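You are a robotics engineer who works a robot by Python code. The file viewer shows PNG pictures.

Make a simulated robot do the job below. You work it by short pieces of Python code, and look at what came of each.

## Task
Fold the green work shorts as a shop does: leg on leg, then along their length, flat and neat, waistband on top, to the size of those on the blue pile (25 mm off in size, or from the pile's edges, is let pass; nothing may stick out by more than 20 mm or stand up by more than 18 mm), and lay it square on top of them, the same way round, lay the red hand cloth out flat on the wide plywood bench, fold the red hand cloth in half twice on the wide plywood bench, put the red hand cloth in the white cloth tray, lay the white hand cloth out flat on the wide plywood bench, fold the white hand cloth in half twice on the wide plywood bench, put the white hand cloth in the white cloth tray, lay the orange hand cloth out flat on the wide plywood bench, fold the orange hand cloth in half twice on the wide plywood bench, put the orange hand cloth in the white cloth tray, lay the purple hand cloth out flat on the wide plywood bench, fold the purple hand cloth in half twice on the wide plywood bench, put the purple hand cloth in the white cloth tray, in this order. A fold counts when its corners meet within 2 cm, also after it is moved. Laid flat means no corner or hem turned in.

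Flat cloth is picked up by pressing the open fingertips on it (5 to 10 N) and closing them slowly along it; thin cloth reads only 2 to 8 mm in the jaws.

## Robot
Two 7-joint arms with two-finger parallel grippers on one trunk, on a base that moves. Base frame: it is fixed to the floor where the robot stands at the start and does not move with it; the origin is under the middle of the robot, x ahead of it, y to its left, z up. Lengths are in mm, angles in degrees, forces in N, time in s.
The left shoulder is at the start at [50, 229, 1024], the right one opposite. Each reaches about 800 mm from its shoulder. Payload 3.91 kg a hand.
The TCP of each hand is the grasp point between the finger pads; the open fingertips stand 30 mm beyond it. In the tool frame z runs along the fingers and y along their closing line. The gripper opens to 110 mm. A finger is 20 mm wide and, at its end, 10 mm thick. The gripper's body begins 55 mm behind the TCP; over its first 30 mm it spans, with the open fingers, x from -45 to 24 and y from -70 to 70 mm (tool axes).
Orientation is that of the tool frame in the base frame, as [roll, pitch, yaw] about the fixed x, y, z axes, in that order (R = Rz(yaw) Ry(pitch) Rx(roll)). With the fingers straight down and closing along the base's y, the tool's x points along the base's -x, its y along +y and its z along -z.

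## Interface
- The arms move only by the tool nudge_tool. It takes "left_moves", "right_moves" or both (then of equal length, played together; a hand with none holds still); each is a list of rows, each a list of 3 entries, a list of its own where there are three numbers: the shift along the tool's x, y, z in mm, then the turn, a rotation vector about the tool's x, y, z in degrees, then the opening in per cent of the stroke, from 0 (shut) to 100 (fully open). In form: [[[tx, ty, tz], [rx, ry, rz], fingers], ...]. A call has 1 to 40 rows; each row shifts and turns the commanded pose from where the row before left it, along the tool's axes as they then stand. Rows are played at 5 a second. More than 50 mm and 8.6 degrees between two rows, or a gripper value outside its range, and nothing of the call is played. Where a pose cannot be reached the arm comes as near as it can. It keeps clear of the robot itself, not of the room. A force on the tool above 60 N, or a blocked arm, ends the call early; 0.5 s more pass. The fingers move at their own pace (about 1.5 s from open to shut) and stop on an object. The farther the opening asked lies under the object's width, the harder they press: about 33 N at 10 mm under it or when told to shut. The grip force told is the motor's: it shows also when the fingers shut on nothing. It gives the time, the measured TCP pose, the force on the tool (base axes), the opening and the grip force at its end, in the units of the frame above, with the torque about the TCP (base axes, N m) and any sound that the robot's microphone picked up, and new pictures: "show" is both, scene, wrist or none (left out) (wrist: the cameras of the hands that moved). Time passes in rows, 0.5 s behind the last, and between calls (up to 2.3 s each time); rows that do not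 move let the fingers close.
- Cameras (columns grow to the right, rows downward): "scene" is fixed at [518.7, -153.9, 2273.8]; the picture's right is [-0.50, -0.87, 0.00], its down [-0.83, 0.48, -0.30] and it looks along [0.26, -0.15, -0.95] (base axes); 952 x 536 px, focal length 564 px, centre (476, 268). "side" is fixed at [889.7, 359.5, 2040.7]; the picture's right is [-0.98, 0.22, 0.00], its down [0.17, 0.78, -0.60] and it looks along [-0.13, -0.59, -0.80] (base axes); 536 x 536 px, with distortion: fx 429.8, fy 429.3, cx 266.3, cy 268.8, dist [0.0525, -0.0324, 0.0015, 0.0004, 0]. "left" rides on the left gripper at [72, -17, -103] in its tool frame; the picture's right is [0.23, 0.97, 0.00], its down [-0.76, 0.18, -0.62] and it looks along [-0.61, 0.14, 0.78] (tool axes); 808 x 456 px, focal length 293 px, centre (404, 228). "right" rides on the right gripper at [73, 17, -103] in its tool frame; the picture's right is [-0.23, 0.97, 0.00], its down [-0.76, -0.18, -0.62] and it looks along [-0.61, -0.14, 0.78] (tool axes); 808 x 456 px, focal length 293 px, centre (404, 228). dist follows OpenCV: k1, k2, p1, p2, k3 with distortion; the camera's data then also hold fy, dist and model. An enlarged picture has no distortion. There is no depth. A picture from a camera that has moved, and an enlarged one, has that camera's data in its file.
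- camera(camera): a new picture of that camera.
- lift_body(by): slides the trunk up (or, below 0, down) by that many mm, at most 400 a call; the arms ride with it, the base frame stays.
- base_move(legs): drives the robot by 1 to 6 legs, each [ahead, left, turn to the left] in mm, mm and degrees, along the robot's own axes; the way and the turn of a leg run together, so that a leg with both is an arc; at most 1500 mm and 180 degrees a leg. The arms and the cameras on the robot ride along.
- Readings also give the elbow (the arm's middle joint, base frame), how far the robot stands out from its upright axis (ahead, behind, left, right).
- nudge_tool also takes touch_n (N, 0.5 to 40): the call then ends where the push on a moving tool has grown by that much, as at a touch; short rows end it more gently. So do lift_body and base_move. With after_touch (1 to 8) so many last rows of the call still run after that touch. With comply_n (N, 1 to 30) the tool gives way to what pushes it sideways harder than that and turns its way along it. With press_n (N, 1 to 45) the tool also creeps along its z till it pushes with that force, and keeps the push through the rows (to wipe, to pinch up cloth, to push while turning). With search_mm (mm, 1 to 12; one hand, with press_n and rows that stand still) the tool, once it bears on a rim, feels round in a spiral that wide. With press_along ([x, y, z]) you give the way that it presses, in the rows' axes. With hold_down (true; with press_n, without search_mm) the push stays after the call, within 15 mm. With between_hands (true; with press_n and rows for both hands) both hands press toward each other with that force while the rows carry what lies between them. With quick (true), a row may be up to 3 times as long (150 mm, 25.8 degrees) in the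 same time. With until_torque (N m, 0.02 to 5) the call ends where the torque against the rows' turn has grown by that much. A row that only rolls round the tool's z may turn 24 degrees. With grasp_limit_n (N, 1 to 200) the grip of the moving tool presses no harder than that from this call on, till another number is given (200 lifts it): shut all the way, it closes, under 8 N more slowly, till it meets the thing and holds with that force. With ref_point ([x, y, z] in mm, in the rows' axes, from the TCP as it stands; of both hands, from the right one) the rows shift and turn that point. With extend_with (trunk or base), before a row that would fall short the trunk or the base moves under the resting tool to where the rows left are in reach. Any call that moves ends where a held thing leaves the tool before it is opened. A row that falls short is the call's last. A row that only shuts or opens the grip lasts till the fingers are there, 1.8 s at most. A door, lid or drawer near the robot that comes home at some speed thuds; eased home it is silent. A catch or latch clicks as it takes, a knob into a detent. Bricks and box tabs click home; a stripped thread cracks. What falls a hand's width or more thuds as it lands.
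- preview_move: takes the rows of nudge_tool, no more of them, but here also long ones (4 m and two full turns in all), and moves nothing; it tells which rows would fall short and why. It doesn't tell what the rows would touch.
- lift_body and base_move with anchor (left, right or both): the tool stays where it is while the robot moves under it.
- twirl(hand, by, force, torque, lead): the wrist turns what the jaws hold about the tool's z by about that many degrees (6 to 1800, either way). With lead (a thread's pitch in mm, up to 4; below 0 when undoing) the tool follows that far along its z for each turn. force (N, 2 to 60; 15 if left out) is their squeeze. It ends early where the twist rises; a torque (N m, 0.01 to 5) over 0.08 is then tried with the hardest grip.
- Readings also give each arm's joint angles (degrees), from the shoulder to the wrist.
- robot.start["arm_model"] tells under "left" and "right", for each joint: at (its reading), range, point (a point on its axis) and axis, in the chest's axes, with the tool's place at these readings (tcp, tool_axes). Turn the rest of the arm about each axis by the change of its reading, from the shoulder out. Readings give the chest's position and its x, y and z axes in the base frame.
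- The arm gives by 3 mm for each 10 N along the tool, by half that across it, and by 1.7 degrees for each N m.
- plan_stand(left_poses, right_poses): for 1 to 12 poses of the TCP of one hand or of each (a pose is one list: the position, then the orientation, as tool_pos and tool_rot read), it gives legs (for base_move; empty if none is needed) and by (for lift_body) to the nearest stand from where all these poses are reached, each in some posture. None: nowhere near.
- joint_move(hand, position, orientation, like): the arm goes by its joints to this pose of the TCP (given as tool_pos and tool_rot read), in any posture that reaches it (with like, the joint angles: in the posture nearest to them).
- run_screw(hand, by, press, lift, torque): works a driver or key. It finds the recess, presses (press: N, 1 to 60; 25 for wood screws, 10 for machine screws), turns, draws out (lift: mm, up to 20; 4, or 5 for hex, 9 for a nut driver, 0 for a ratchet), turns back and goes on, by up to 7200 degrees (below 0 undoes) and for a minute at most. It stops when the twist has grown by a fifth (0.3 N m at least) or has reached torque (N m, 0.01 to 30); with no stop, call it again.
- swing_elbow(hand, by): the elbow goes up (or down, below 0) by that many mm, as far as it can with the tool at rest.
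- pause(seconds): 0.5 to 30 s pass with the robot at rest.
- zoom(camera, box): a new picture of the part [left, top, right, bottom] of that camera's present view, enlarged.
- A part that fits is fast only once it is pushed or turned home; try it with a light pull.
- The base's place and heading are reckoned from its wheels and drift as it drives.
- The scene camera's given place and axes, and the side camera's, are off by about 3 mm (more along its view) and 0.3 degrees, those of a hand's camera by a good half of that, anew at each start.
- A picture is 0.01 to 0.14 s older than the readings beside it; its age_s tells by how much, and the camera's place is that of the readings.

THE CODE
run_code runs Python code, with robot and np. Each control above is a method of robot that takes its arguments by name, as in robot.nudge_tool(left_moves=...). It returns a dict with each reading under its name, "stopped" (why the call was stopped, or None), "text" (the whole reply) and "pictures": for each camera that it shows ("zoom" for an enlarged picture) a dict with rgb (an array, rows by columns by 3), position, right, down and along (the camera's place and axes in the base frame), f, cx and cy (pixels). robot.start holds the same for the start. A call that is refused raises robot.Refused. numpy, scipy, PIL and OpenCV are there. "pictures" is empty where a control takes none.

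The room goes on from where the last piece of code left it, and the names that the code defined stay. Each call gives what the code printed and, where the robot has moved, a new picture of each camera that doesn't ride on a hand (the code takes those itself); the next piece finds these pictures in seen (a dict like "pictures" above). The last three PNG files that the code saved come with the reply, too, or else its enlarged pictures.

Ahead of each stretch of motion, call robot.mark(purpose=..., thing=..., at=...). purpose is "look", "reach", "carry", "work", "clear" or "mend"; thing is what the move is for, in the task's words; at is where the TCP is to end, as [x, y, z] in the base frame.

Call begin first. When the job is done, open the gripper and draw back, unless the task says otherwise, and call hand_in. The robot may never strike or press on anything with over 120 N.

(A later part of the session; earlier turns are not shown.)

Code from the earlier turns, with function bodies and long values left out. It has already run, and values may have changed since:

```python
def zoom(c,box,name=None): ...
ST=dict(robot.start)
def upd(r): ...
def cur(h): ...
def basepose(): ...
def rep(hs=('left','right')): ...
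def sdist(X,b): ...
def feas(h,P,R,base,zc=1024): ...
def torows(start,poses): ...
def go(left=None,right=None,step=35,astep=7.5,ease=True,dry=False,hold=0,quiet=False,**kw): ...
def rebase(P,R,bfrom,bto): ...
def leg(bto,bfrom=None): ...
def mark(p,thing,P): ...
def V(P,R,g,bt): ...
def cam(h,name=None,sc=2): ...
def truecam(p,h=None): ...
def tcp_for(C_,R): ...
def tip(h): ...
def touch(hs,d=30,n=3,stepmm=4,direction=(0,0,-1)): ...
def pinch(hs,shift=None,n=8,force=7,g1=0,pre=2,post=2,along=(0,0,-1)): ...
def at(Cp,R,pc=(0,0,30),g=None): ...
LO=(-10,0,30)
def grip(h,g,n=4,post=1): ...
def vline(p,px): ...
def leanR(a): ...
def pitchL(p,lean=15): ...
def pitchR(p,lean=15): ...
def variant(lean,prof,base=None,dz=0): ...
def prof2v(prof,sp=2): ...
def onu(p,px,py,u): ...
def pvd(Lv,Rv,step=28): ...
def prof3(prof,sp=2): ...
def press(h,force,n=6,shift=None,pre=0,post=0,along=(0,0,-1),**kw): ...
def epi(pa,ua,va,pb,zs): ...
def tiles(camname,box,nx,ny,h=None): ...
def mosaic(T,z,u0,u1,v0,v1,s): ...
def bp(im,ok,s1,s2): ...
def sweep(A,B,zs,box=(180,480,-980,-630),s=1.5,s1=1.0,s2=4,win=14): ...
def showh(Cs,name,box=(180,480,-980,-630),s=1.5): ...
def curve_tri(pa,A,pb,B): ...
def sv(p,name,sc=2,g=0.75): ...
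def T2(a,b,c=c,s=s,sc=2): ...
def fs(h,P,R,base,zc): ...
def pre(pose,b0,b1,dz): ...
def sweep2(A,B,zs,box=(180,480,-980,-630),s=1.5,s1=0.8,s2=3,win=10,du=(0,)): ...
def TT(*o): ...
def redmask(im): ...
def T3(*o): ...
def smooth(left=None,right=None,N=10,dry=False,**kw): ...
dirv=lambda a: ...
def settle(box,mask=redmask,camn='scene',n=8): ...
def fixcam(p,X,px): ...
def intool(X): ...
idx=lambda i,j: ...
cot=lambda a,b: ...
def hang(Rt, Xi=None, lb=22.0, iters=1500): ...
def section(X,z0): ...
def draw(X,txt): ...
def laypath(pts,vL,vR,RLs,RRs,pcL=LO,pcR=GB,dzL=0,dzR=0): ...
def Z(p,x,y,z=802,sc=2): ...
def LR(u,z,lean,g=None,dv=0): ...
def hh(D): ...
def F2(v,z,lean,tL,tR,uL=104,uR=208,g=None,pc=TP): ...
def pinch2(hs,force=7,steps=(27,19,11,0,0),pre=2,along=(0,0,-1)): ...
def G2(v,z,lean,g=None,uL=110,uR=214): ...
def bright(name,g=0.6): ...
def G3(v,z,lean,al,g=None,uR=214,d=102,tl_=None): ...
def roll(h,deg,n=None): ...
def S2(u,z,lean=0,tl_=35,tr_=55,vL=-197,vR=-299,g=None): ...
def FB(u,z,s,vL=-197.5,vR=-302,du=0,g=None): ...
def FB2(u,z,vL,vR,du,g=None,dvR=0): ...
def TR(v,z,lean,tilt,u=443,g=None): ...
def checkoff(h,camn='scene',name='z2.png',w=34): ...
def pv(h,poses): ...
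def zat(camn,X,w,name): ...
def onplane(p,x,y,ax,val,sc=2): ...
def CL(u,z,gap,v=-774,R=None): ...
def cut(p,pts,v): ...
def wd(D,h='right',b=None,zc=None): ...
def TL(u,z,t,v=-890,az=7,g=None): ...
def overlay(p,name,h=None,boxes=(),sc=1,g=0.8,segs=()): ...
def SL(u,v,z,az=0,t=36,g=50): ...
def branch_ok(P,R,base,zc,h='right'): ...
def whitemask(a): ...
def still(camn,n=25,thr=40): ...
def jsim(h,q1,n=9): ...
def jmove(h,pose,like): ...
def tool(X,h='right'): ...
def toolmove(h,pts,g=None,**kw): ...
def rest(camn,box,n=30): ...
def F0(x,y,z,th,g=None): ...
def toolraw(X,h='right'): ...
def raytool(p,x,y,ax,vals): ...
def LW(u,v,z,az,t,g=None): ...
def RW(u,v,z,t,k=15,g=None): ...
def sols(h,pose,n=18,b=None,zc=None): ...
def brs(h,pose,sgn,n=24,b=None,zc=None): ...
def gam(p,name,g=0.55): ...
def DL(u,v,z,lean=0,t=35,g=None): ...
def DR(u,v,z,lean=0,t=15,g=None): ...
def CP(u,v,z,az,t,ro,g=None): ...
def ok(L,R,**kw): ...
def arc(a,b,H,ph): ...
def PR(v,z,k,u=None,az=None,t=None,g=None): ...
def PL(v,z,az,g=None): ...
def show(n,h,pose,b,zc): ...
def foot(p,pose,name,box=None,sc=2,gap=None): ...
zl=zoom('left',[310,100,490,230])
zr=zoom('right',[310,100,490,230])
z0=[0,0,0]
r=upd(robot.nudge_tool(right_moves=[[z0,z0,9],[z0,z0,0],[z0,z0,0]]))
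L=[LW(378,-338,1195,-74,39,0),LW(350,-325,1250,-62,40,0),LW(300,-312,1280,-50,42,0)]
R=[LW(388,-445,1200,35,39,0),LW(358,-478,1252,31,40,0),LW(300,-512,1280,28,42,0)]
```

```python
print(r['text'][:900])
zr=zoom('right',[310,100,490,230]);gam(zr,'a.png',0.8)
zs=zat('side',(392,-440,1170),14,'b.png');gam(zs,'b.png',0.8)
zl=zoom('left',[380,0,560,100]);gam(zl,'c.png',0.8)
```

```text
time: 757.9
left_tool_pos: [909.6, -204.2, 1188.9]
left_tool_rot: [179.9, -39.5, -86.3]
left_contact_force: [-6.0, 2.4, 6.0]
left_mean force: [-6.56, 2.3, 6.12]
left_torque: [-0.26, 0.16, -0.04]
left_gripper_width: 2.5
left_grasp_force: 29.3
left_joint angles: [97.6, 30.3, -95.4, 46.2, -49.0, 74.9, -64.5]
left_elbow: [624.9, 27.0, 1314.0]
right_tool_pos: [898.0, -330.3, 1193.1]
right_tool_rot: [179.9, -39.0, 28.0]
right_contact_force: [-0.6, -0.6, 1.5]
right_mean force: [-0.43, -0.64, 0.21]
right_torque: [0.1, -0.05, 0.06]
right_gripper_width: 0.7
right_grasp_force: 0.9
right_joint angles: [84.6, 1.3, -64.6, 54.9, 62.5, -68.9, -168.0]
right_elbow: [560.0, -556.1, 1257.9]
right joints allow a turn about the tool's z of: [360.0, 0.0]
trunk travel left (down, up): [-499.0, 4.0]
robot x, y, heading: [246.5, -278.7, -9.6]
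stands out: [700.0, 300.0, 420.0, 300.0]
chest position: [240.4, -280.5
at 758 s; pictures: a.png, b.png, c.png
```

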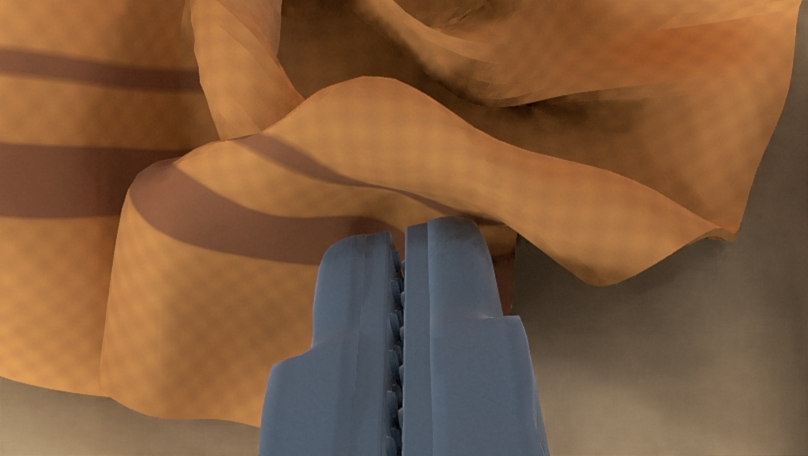

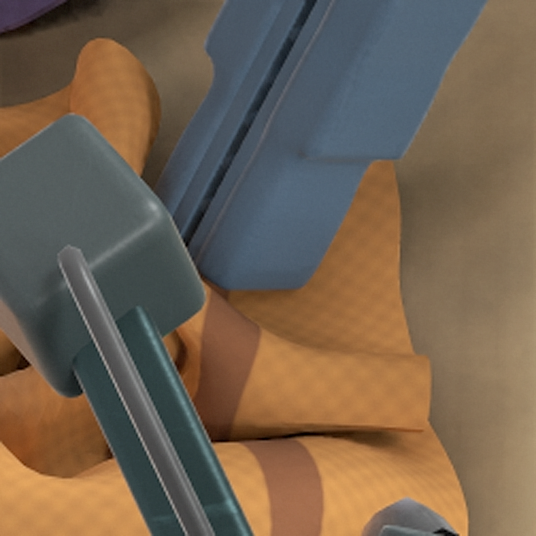

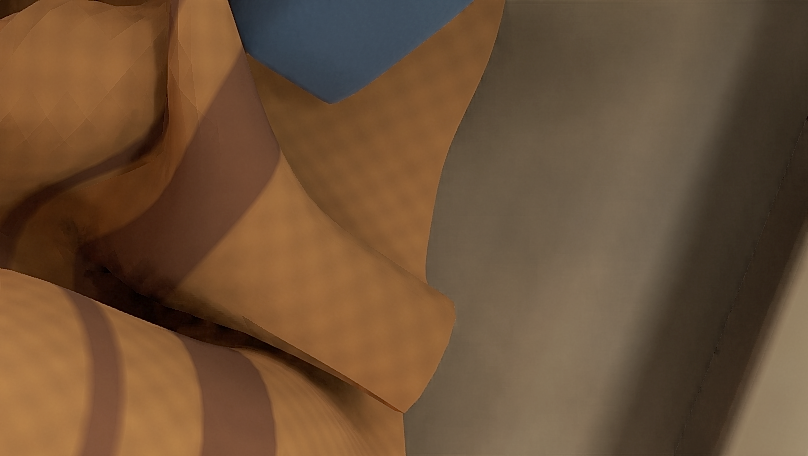

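```python
R=[LW(395,-440,1171,37,39,0),LW(394,-441,1180,37,39,25)]
mark('mend','orange hand cloth',R[-1][0]);go(None,R,step=6,hold=1)
zr=truecam(zoom('right',[310,100,490,230]),'right');foot(zr,LW(396,-439,1163,37,39,25),'a.png',sc=1)
zs=zat('side',(392,-440,1170),14,'b.png');gam(zs,'b.png',0.8)
```

```text
{"right joints allow a turn about the tool's z of": [360.0, 0.0]}
t 758.9 stopped None base [-263.9 -496.9    0.3] chest z 1279.0
  right [ 385.7 -447.8 1205.2] [37.4 39.1  0.1] w 26.9 gf 0.1 F [-0.  -0.4 -0.4] q [  86.    1.  -64.   55.   63.  -70. -167.] elb [  93. -717. 1264.]
at 759 s; pictures: scene, side, a.png, b.png
```

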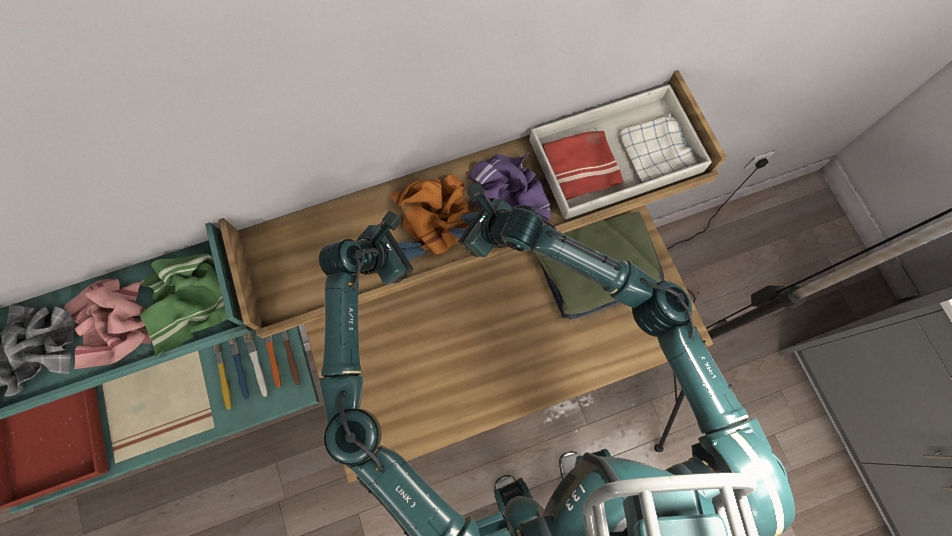

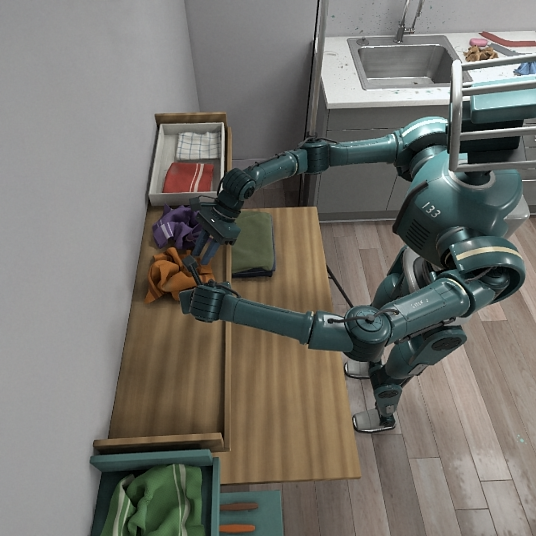

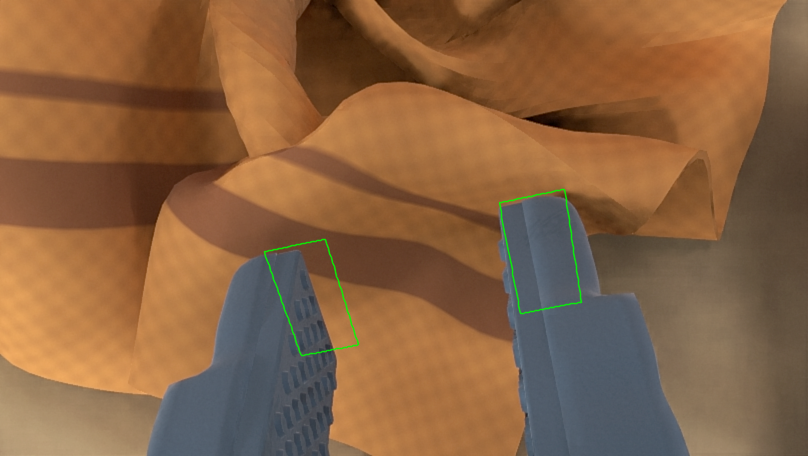

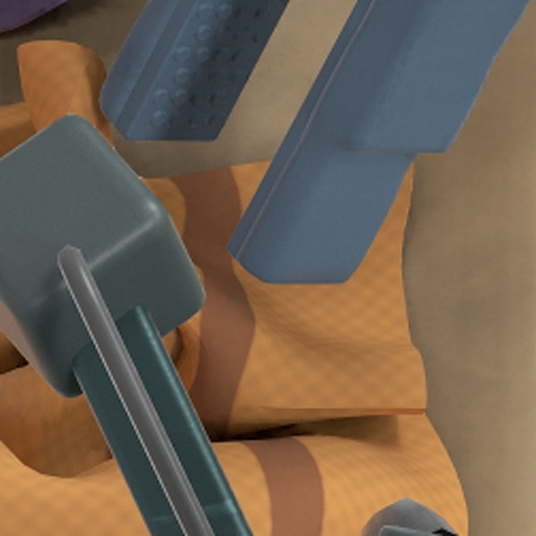

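```python
print(Z(zs,233,166,1169,1),Z(zs,412,155,1168,1),Z(zr,512,342,1165,1),Z(zr,518,452,1163,1))
R=[LW(392.5,-439,1165,37,39,25)]
go(None,R,step=8,quiet=True)
pinch2('right',force=8,steps=(19,13,0,0,0),pre=3)
zr=zoom('right',[310,100,490,230]);gam(zr,'a.png',0.8)
zs=zat('side',(392,-440,1170),14,'b.png');gam(zs,'b.png',0.8)
```

```text
[ 398.6 -462.1 1169. ] [ 369.8 -463.8 1168. ] [ 399.4 -451.1 1165. ] [ 383.9 -460.1 1163. ]
{"right joints allow a turn about the tool's z of": [360.0, -10.0]}
{'left_mean force': [-5.2, 2.05, 5.55], 'right_mean force': [-0.32, -0.83, 7.09]}
t 762.5 stopped None base [-263.9 -496.9    0.3] chest z 1279.1
  right [ 383.2 -445.4 1192.6] [37.1 39.3 -0. ] w 0.0 gf 20.3 F [-0.1 -0.5  8.7] q [  84.    2.  -65.   57.   62.  -69. -166.] elb [  92. -719. 1256.]
right LO [ 392.1 -438.6 1163.1] tip [ 398.3 -433.9 1169.4]
at 763 s; pictures: scene, side, a.png, b.png
```

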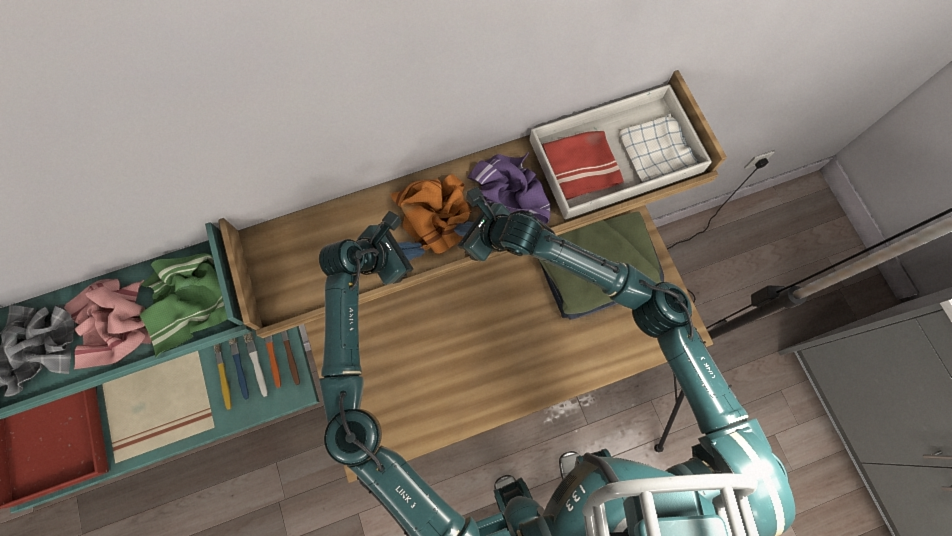

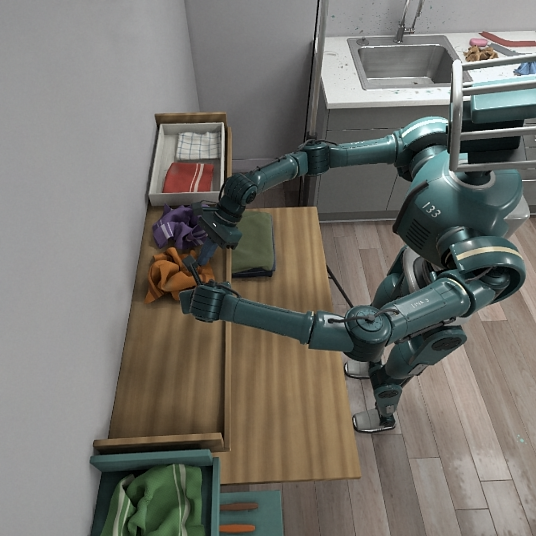

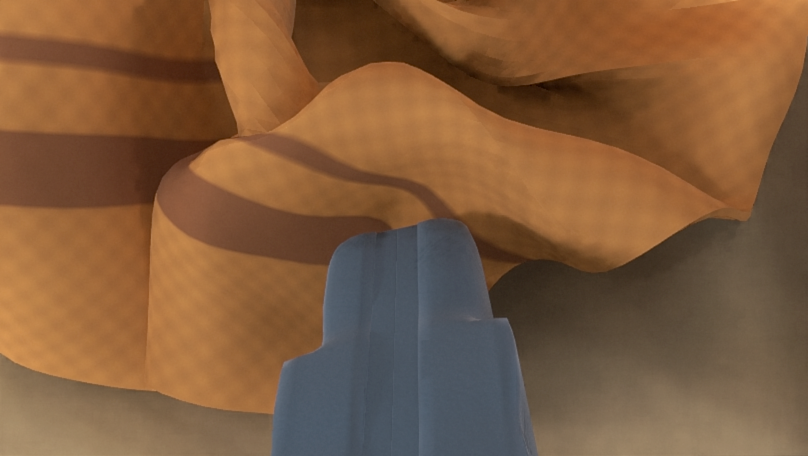

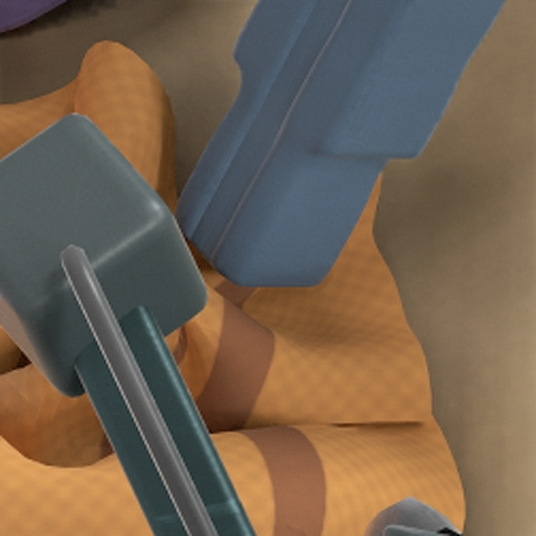

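```python
L=[LW(379,-335,1175,-76,39,0),LW(374,-290,1186,-72,39,0),LW(374,-238,1182,-68,39,0)]
if ok(L,None,step=18):
    mark('work','orange hand cloth',L[-1][0]);go(L,None,step=18);rep(['right'])
    zr=zoom('right',[250,60,550,260]);gam(zr,'a.png',0.8)
    zs=zoom('scene',[360,165,500,280]);gam(zs,'b.png',0.8)
    zd=zoom('side',[135,225,245,335]);gam(zd,'c.png',0.8)
```

```text
rows 8 {'left': {('fing', 'shelf'): (11, 0), ('fing', 'orange'): (-24, 1)}}
every row is in reach
{"left joints allow a turn about the tool's z of": [110.0, -250.0]}
t 765.2 stopped None base [-263.9 -496.9    0.3] chest z 1278.9
  left [ 372.7 -228.1 1206.8] [-67.9  38.6   0.5] w 2.5 gf 28.6 F [-0.8  0.7 -0.9] q [100.  40. -95.  46. -51.  78. -64.] elb [  28.  -87. 1320.]
t 765.2 stopped None base [-263.9 -496.9    0.3] chest z 1278.9
  right [ 383.5 -445.5 1192.6] [37.2 39.2  0.1] w 0.0 gf 19.6 F [-2.  -1.3  9.5] q [  84.    2.  -65.   57.   62.  -69. -166.] elb [  92. -719. 1256.]
at 765 s; pictures: scene, side, a.png, b.png, c.png
```

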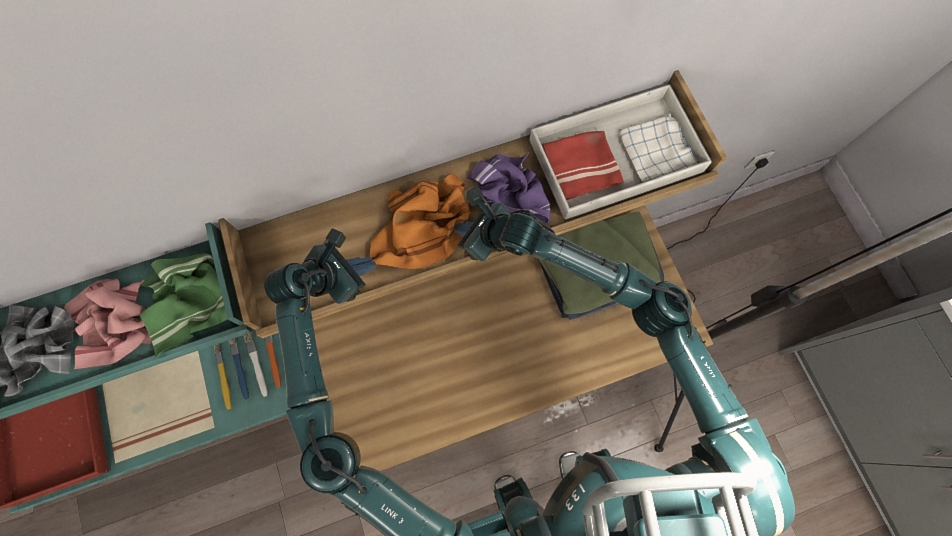

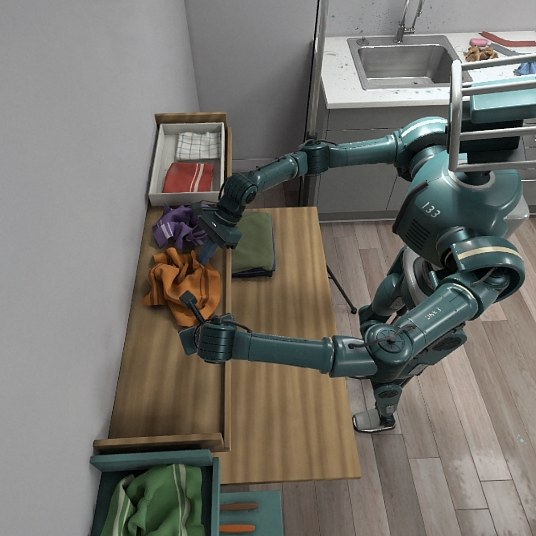

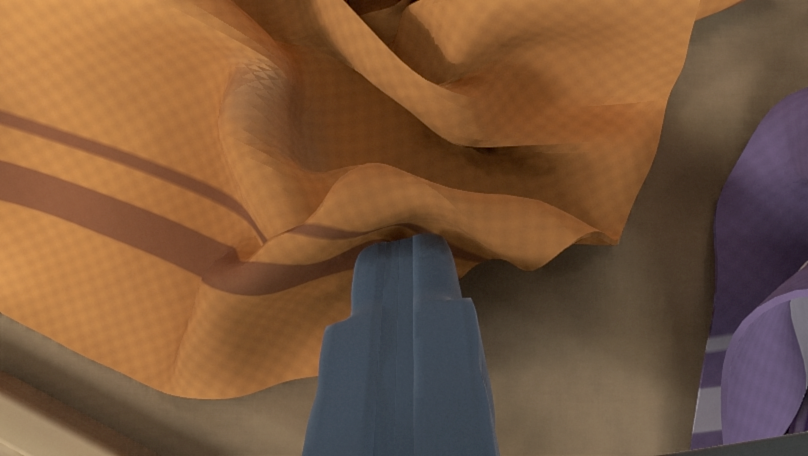

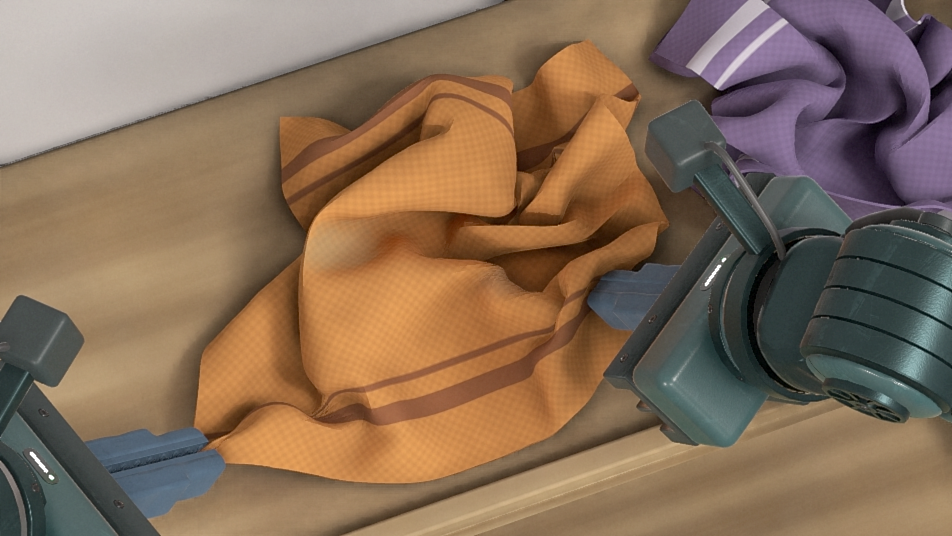

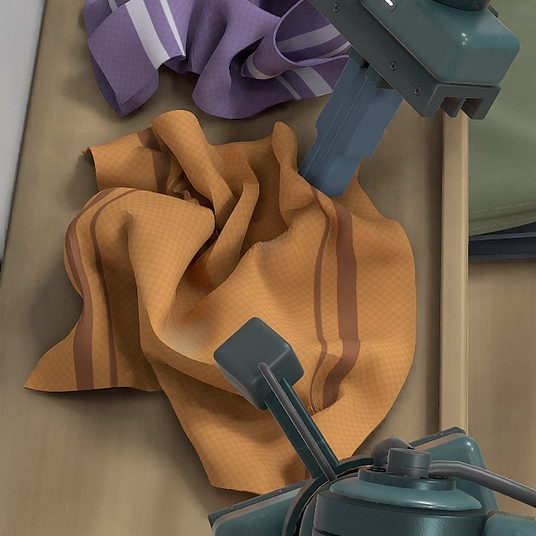

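```python
R=[LW(392,-439,1172,37,39,0),LW(390,-441,1190,37,39,28)]
mark('mend','orange hand cloth',R[-1][0]);go(None,R,step=8,hold=1)
zr=truecam(zoom('right',[300,100,520,260]),'right');foot(zr,LW(394,-433,1161,37,39,28),'a.png',sc=1)
zs=zat('side',(392,-430,1170),16,'b.png');gam(zs,'b.png',0.8)
```

```text
{"right joints allow a turn about the tool's z of": [360.0, -10.0]}
t 767.5 stopped None base [-263.9 -496.9    0.3] chest z 1279.1
  right [ 381.1 -448.3 1214.4] [36.8 38.4 -0.1] w 31.2 gf 0.0 F [-0.2 -0.5 -1. ] q [  86.    2.  -64.   56.   63.  -72. -166.] elb [  93. -718. 1269.]
at 767 s; pictures: scene, side, a.png, b.png
```

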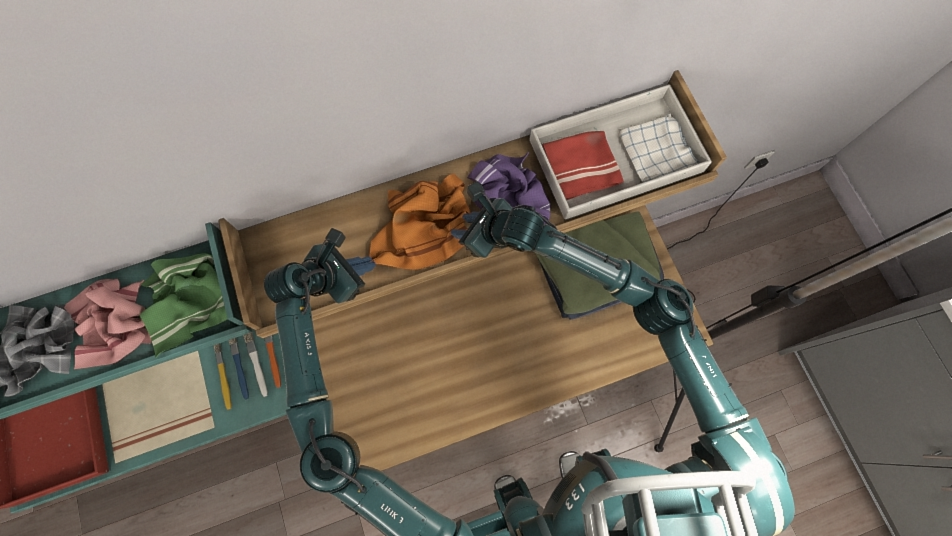

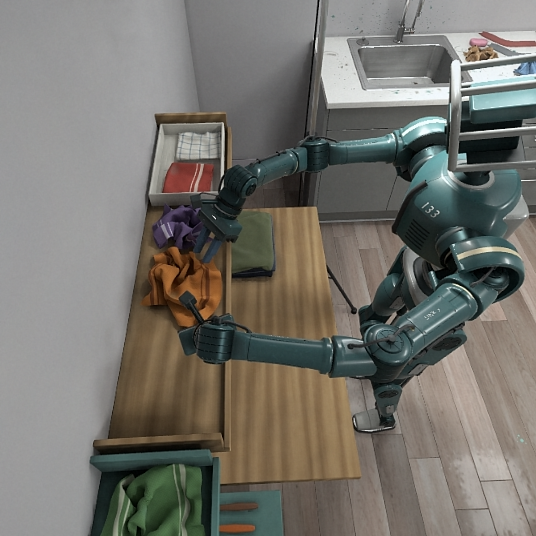

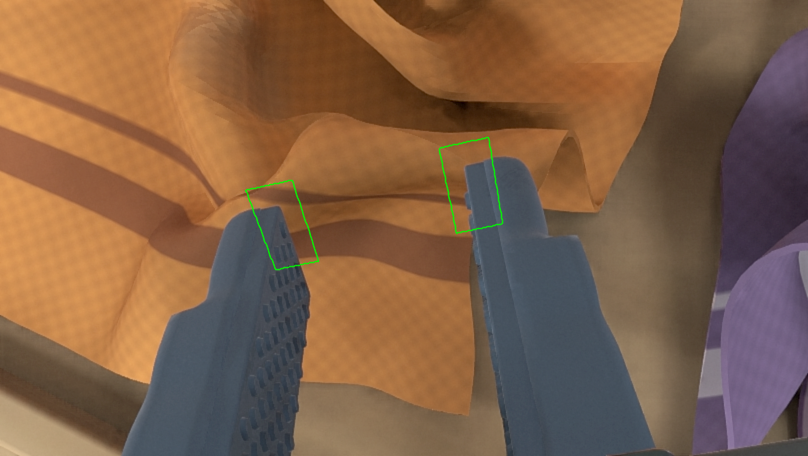

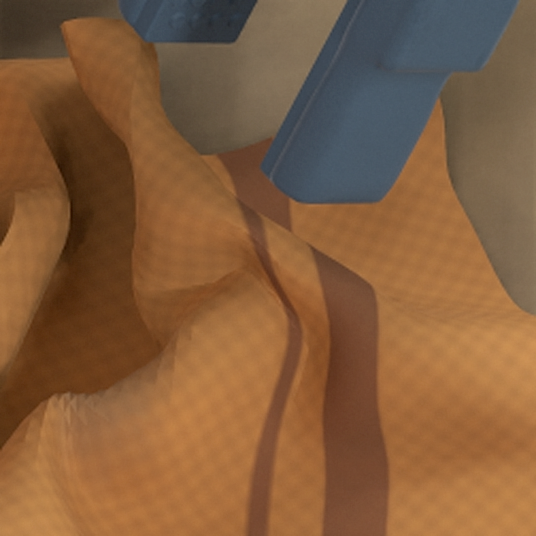

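```python
C=Z(zr,470,414,1163,1);E=Z(zr,470,281,1163,1);H=Z(zr,305,382,1164,1);print(C,E,H,Z(zr,370,256,1166,1),Z(zr,110,368,1170,1))
foot(zr,LW(385.5,-433,1162,38,39,26),'a.png',sc=1)
print(feas('right',*LW(385,-433,1162,38,39)[:2],basepose(),1279))
```

```text
[ 369.9 -465.5 1163. ] [ 395.2 -452.8 1163. ] [ 359.8 -430.6 1164. ] [ 390.5 -431.6 1166. ] [ 343.7 -391.7 1170. ]
d=541 margin 31 sw 90 q [ 96.   8. -87.  63. -99.  58.  20.] elbow [  96. -748. 1310.] n=26
at 767 s; pictures: a.png
```

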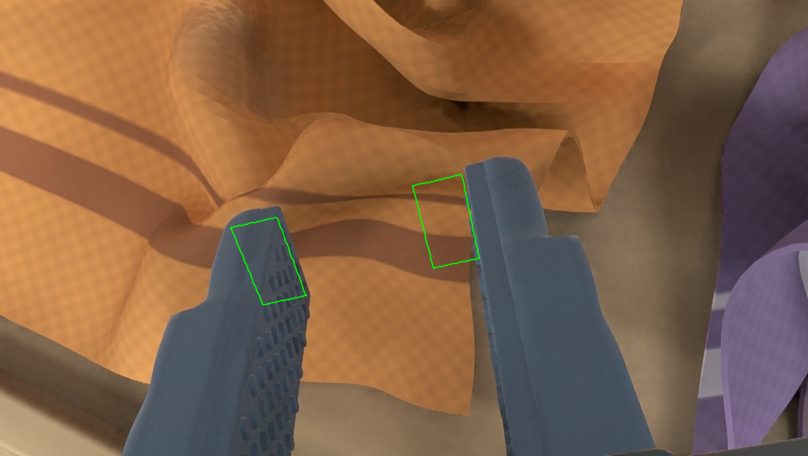

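```python
R=[LW(381,-437,1175,35,39,26),LW(378.5,-436,1164,34,39,26)]
mark('reach','orange hand cloth',R[-1][0]);go(None,R,step=10,quiet=True)
pinch2('right',force=7,steps=(21,16,11,0,0),pre=3)
zr=zoom('right',[310,100,490,230]);gam(zr,'a.png',0.8)
zs=zat('side',(385,-440,1170),14,'b.png');gam(zs,'b.png',0.8)
```

```text
{"right joints allow a turn about the tool's z of": [300.0, -10.0]}
{'left_mean force': [-0.71, 1.07, -1.11], 'right_mean force': [0.37, -0.58, 6.69]}
t 775.8 stopped None base [-263.9 -496.9    0.3] chest z 1279.1
  right [ 368.8 -441.6 1192.5] [34.1 39.8  0.1] w 2.5 gf 6.1 F [ 0.4 -0.2  6.7] q [  83.    3.  -66.   63.   58.  -71. -158.] elb [  92. -727. 1251.]
right LO [ 378.3 -435.2 1163.1] tip [ 384.7 -430.9 1169.5]
at 776 s; pictures: scene, side, a.png, b.png
```

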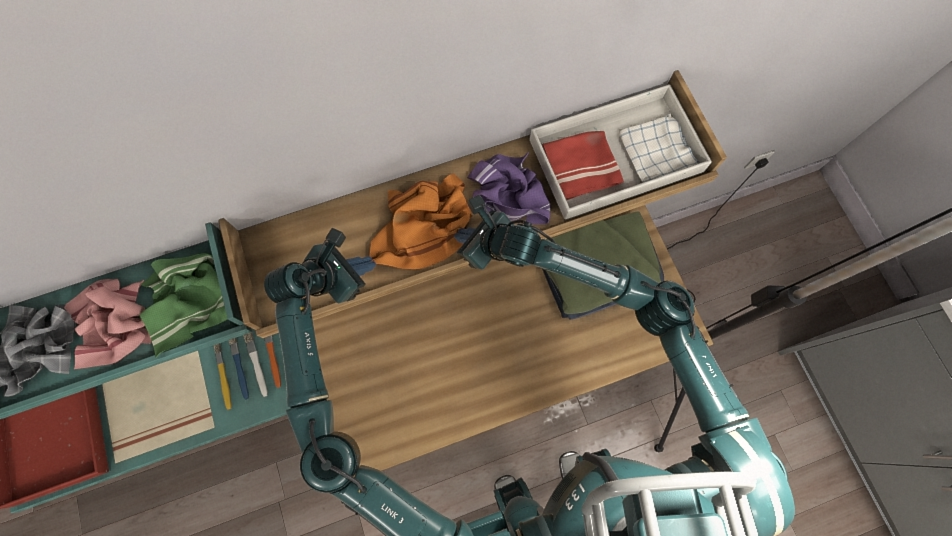

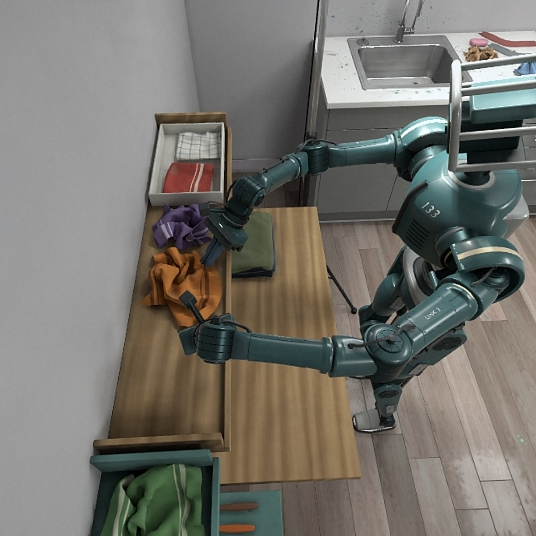

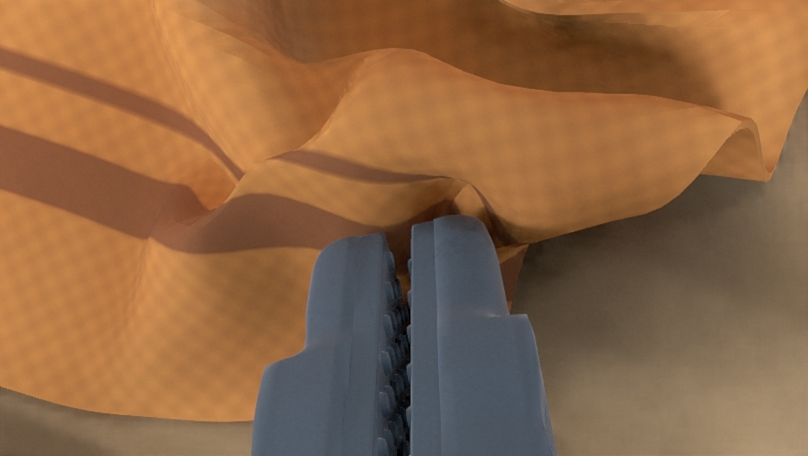

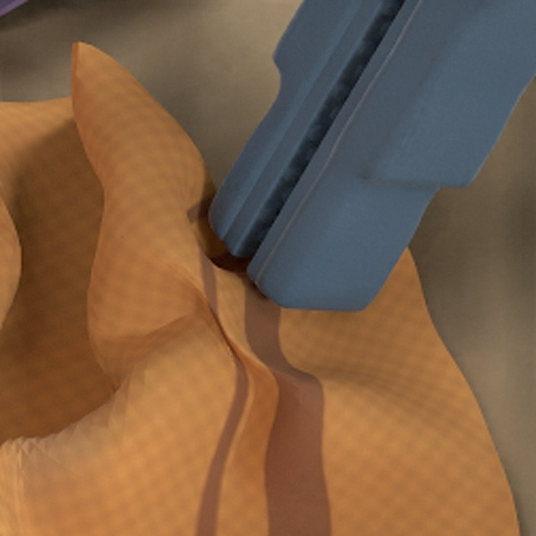

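```python
L=[LW(370,-240,1192,-67,39,0)]
R=[LW(374,-438,1186,33,39,0)]
mark('carry','orange hand cloth',R[-1][0]);go(L,R,step=8)
zr=zoom('right',[310,100,490,230]);gam(zr,'a.png',0.8)
zs=zat('side',(380,-440,1180),14,'b.png');gam(zs,'b.png',0.8)
```

```text
{"left joints allow a turn about the tool's z of": [110.0, -250.0], "right joints allow a turn about the tool's z of": [300.0, -20.0]}
t 777.2 stopped None base [-263.9 -496.9    0.3] chest z 1279.4
  left [ 366.1 -229.4 1220.8] [-66.4  39.    0.1] w 2.5 gf 29.1 F [-0.8  1.  -1. ] q [102.  42. -95.  50. -52.  77. -60.] elb [  20.  -77. 1326.]
  right [ 365.5 -444.1 1210.4] [33.3 38.4  0.3] w 2.5 gf 6.4 F [ 0.1 -0.5 -0.3] q [  86.    3.  -65.   63.   59.  -74. -157.] elb [  93. -724. 1263.]
at 777 s; pictures: scene, side, a.png, b.png
```

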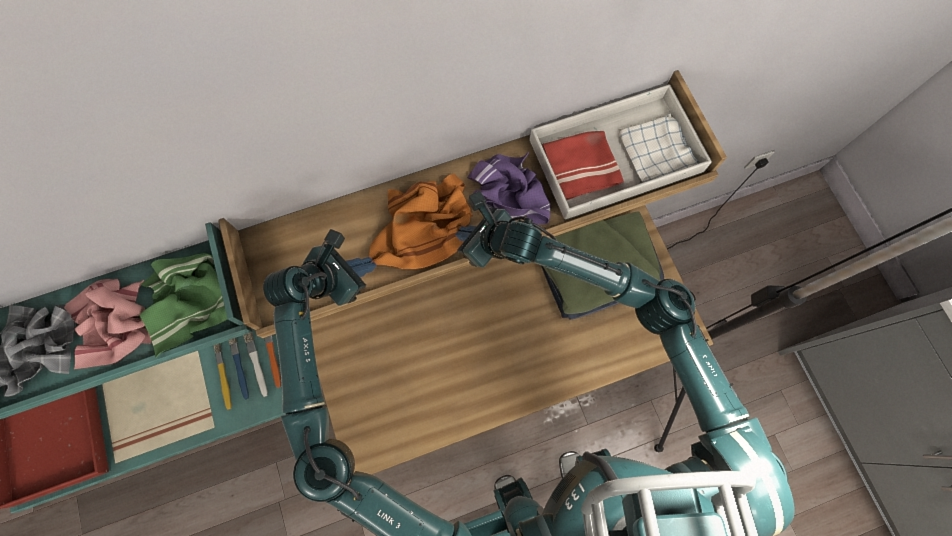

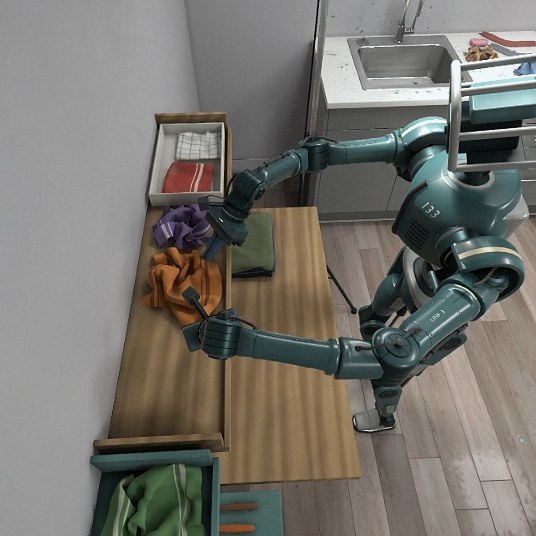

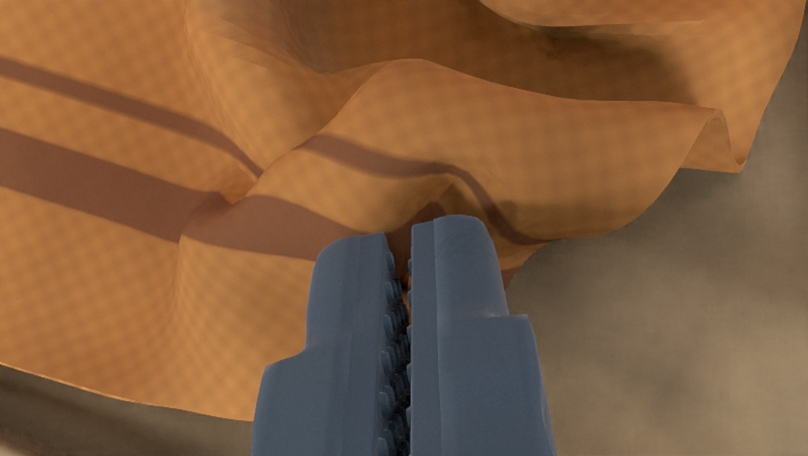

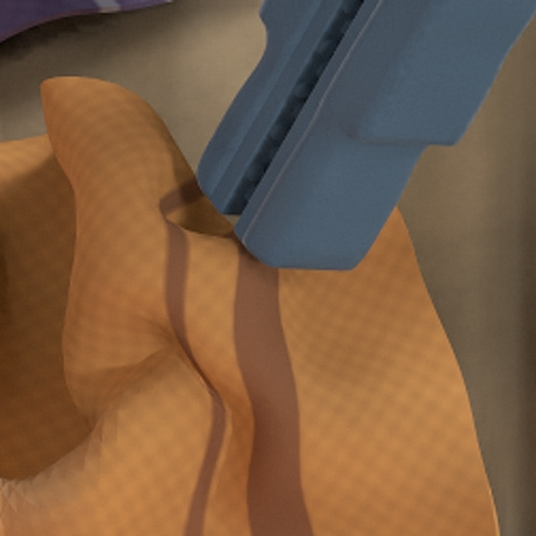

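```python
L=[LW(345,-240,1240,-63,39,0),LW(290,-255,1285,-58,38,0),LW(235,-290,1292,-52,36,0)]
R=[LW(348,-450,1238,31,39,0),LW(292,-474,1285,28,38,0),LW(235,-513,1292,24,36,0)]
if ok(L,R,step=24):
    mark('carry','orange hand cloth',LW(104,-492,1292,24,36)[0]);go(L,R,step=24)
    if ST['right_gripper_width']>1.5 and ST['left_gripper_width']>1.5:
        upd(robot.base_move(legs=[leg((-395,-476,0))]));rep()
        zd=rest('side',[190,200,340,350]);gam(zd,'b.png',0.8)
        zs=zoom('scene',[380,230,600,420]);gam(zs,'a.png',0.8)
```

```text
rows 11 {'left': {}, 'right': {('fing', 'orange'): (-21, 0), ('body', 'purple'): (22, 0)}}
every row is in reach
{"left joints allow a turn about the tool's z of": [160.0, -190.0], "right joints allow a turn about the tool's z of": [310.0, -40.0]}
t 780.7 stopped None base [-263.9 -496.9    0.3] chest z 1278.3
  left [ 228.4 -282.1 1323.7] [-52.3  35.9  -0.4] w 2.5 gf 28.7 F [-0.8 -0.1 -1.3] q [123.  60. -97.  96. -62.  75. -13.] elb [ -73.  -12. 1371.]
  right [ 225.7 -515.4 1321.6] [24.1 36.  -0. ] w 2.5 gf 6.4 F [ 0.   0.  -0.1] q [  95.   17.  -59.   98.   69. -100. -131.] elb [  82. -802. 1315.]
t 782.4 stopped None base [-402.4 -480.5    0.1] chest z 1278.2
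  left [  95.4 -262.5 1324.2] [-52.5  35.9  -0.4] w 2.5 gf 28.6 F [-0.5  0.  -1.2] q [123.  60. -97.  96. -62.  75. -13.] elb [-204.    8. 1371.]
  right [  92.2 -495.8 1322.6] [23.2 36.1 -0.4] w 2.5 gf 6.5 F [-0.2 -0.  -0.2] q [  95.   17.  -59.   98.   69. -101. -130.] elb [ -51. -782. 1316.]
11653 28825 27361 14459 4546 11171 11967 9334 3385 4798 6095 4217 2186 3373 0
at 788 s; pictures: scene, side, b.png, a.png
```

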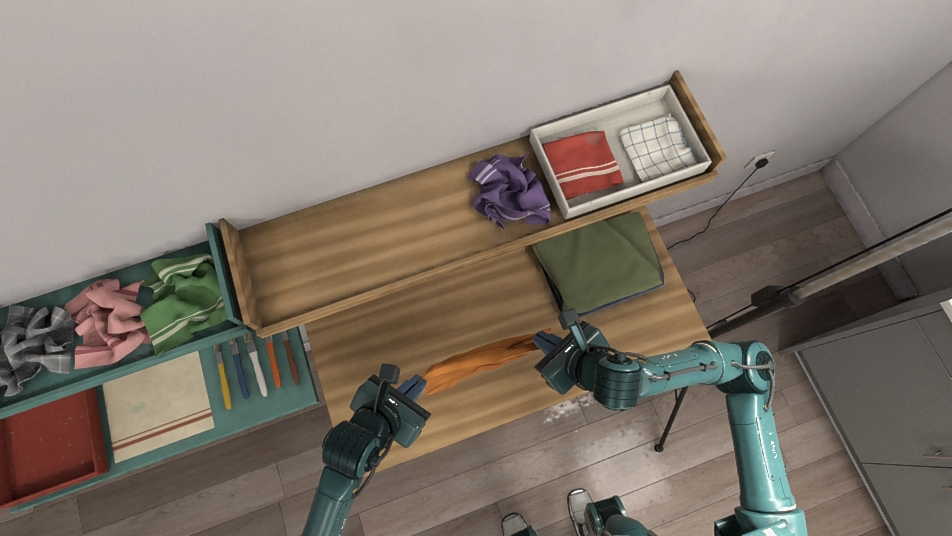

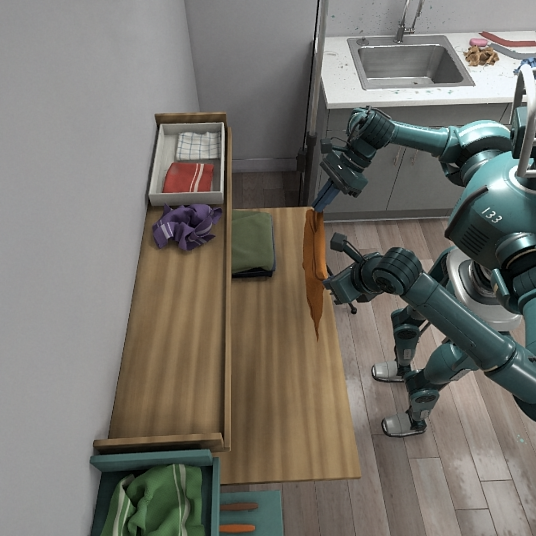

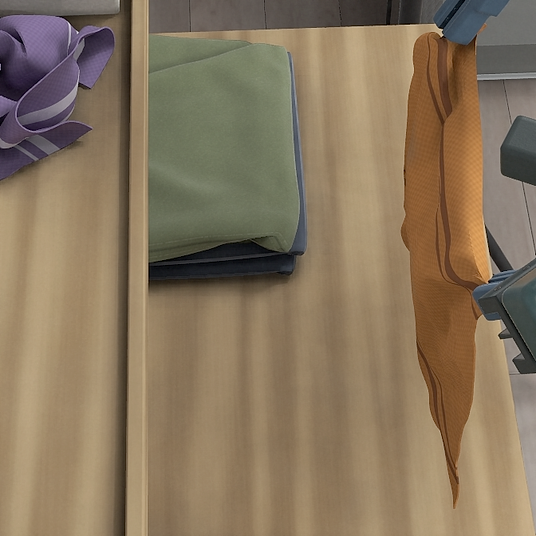

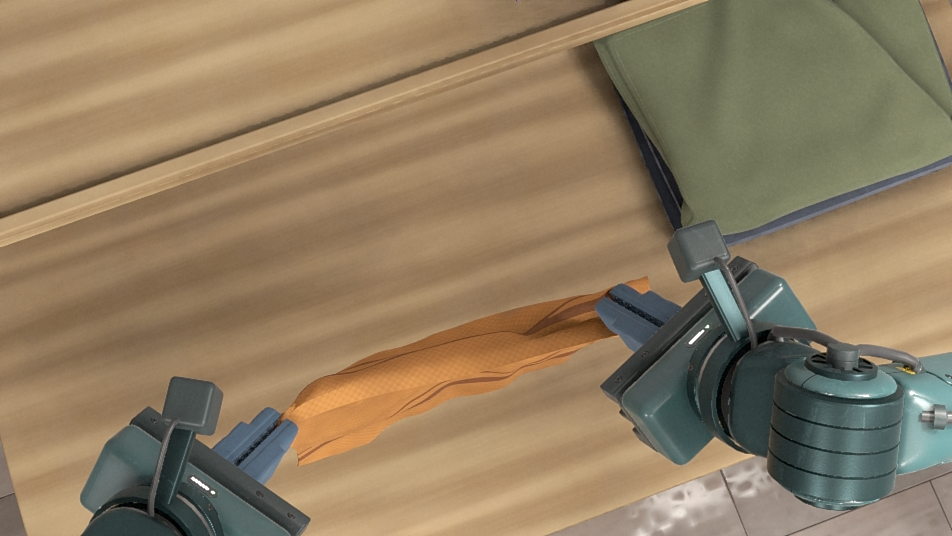

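```python
print('LB',T3((zs,298,464,1),(zd,456,508,1)),'RB',T3((zs,648,277,1),(zd,402,238,1)))
for h in('left','right'): P_,R_=cur(h);print(h,P_+R_@LO)
pl=cam('left','a.png');pr=cam('right','b.png')
```

```text
LB (array([ 107.9, -262.5, 1059.7]), [2.4, 2.4]) RB (array([ 135.1, -561.1, 1005. ]), [26.6, 26.6])
left [ 101.1 -270.1 1294. ]
right [ 101.  -492.1 1292.5]
at 788 s; pictures: a.png, b.png
```

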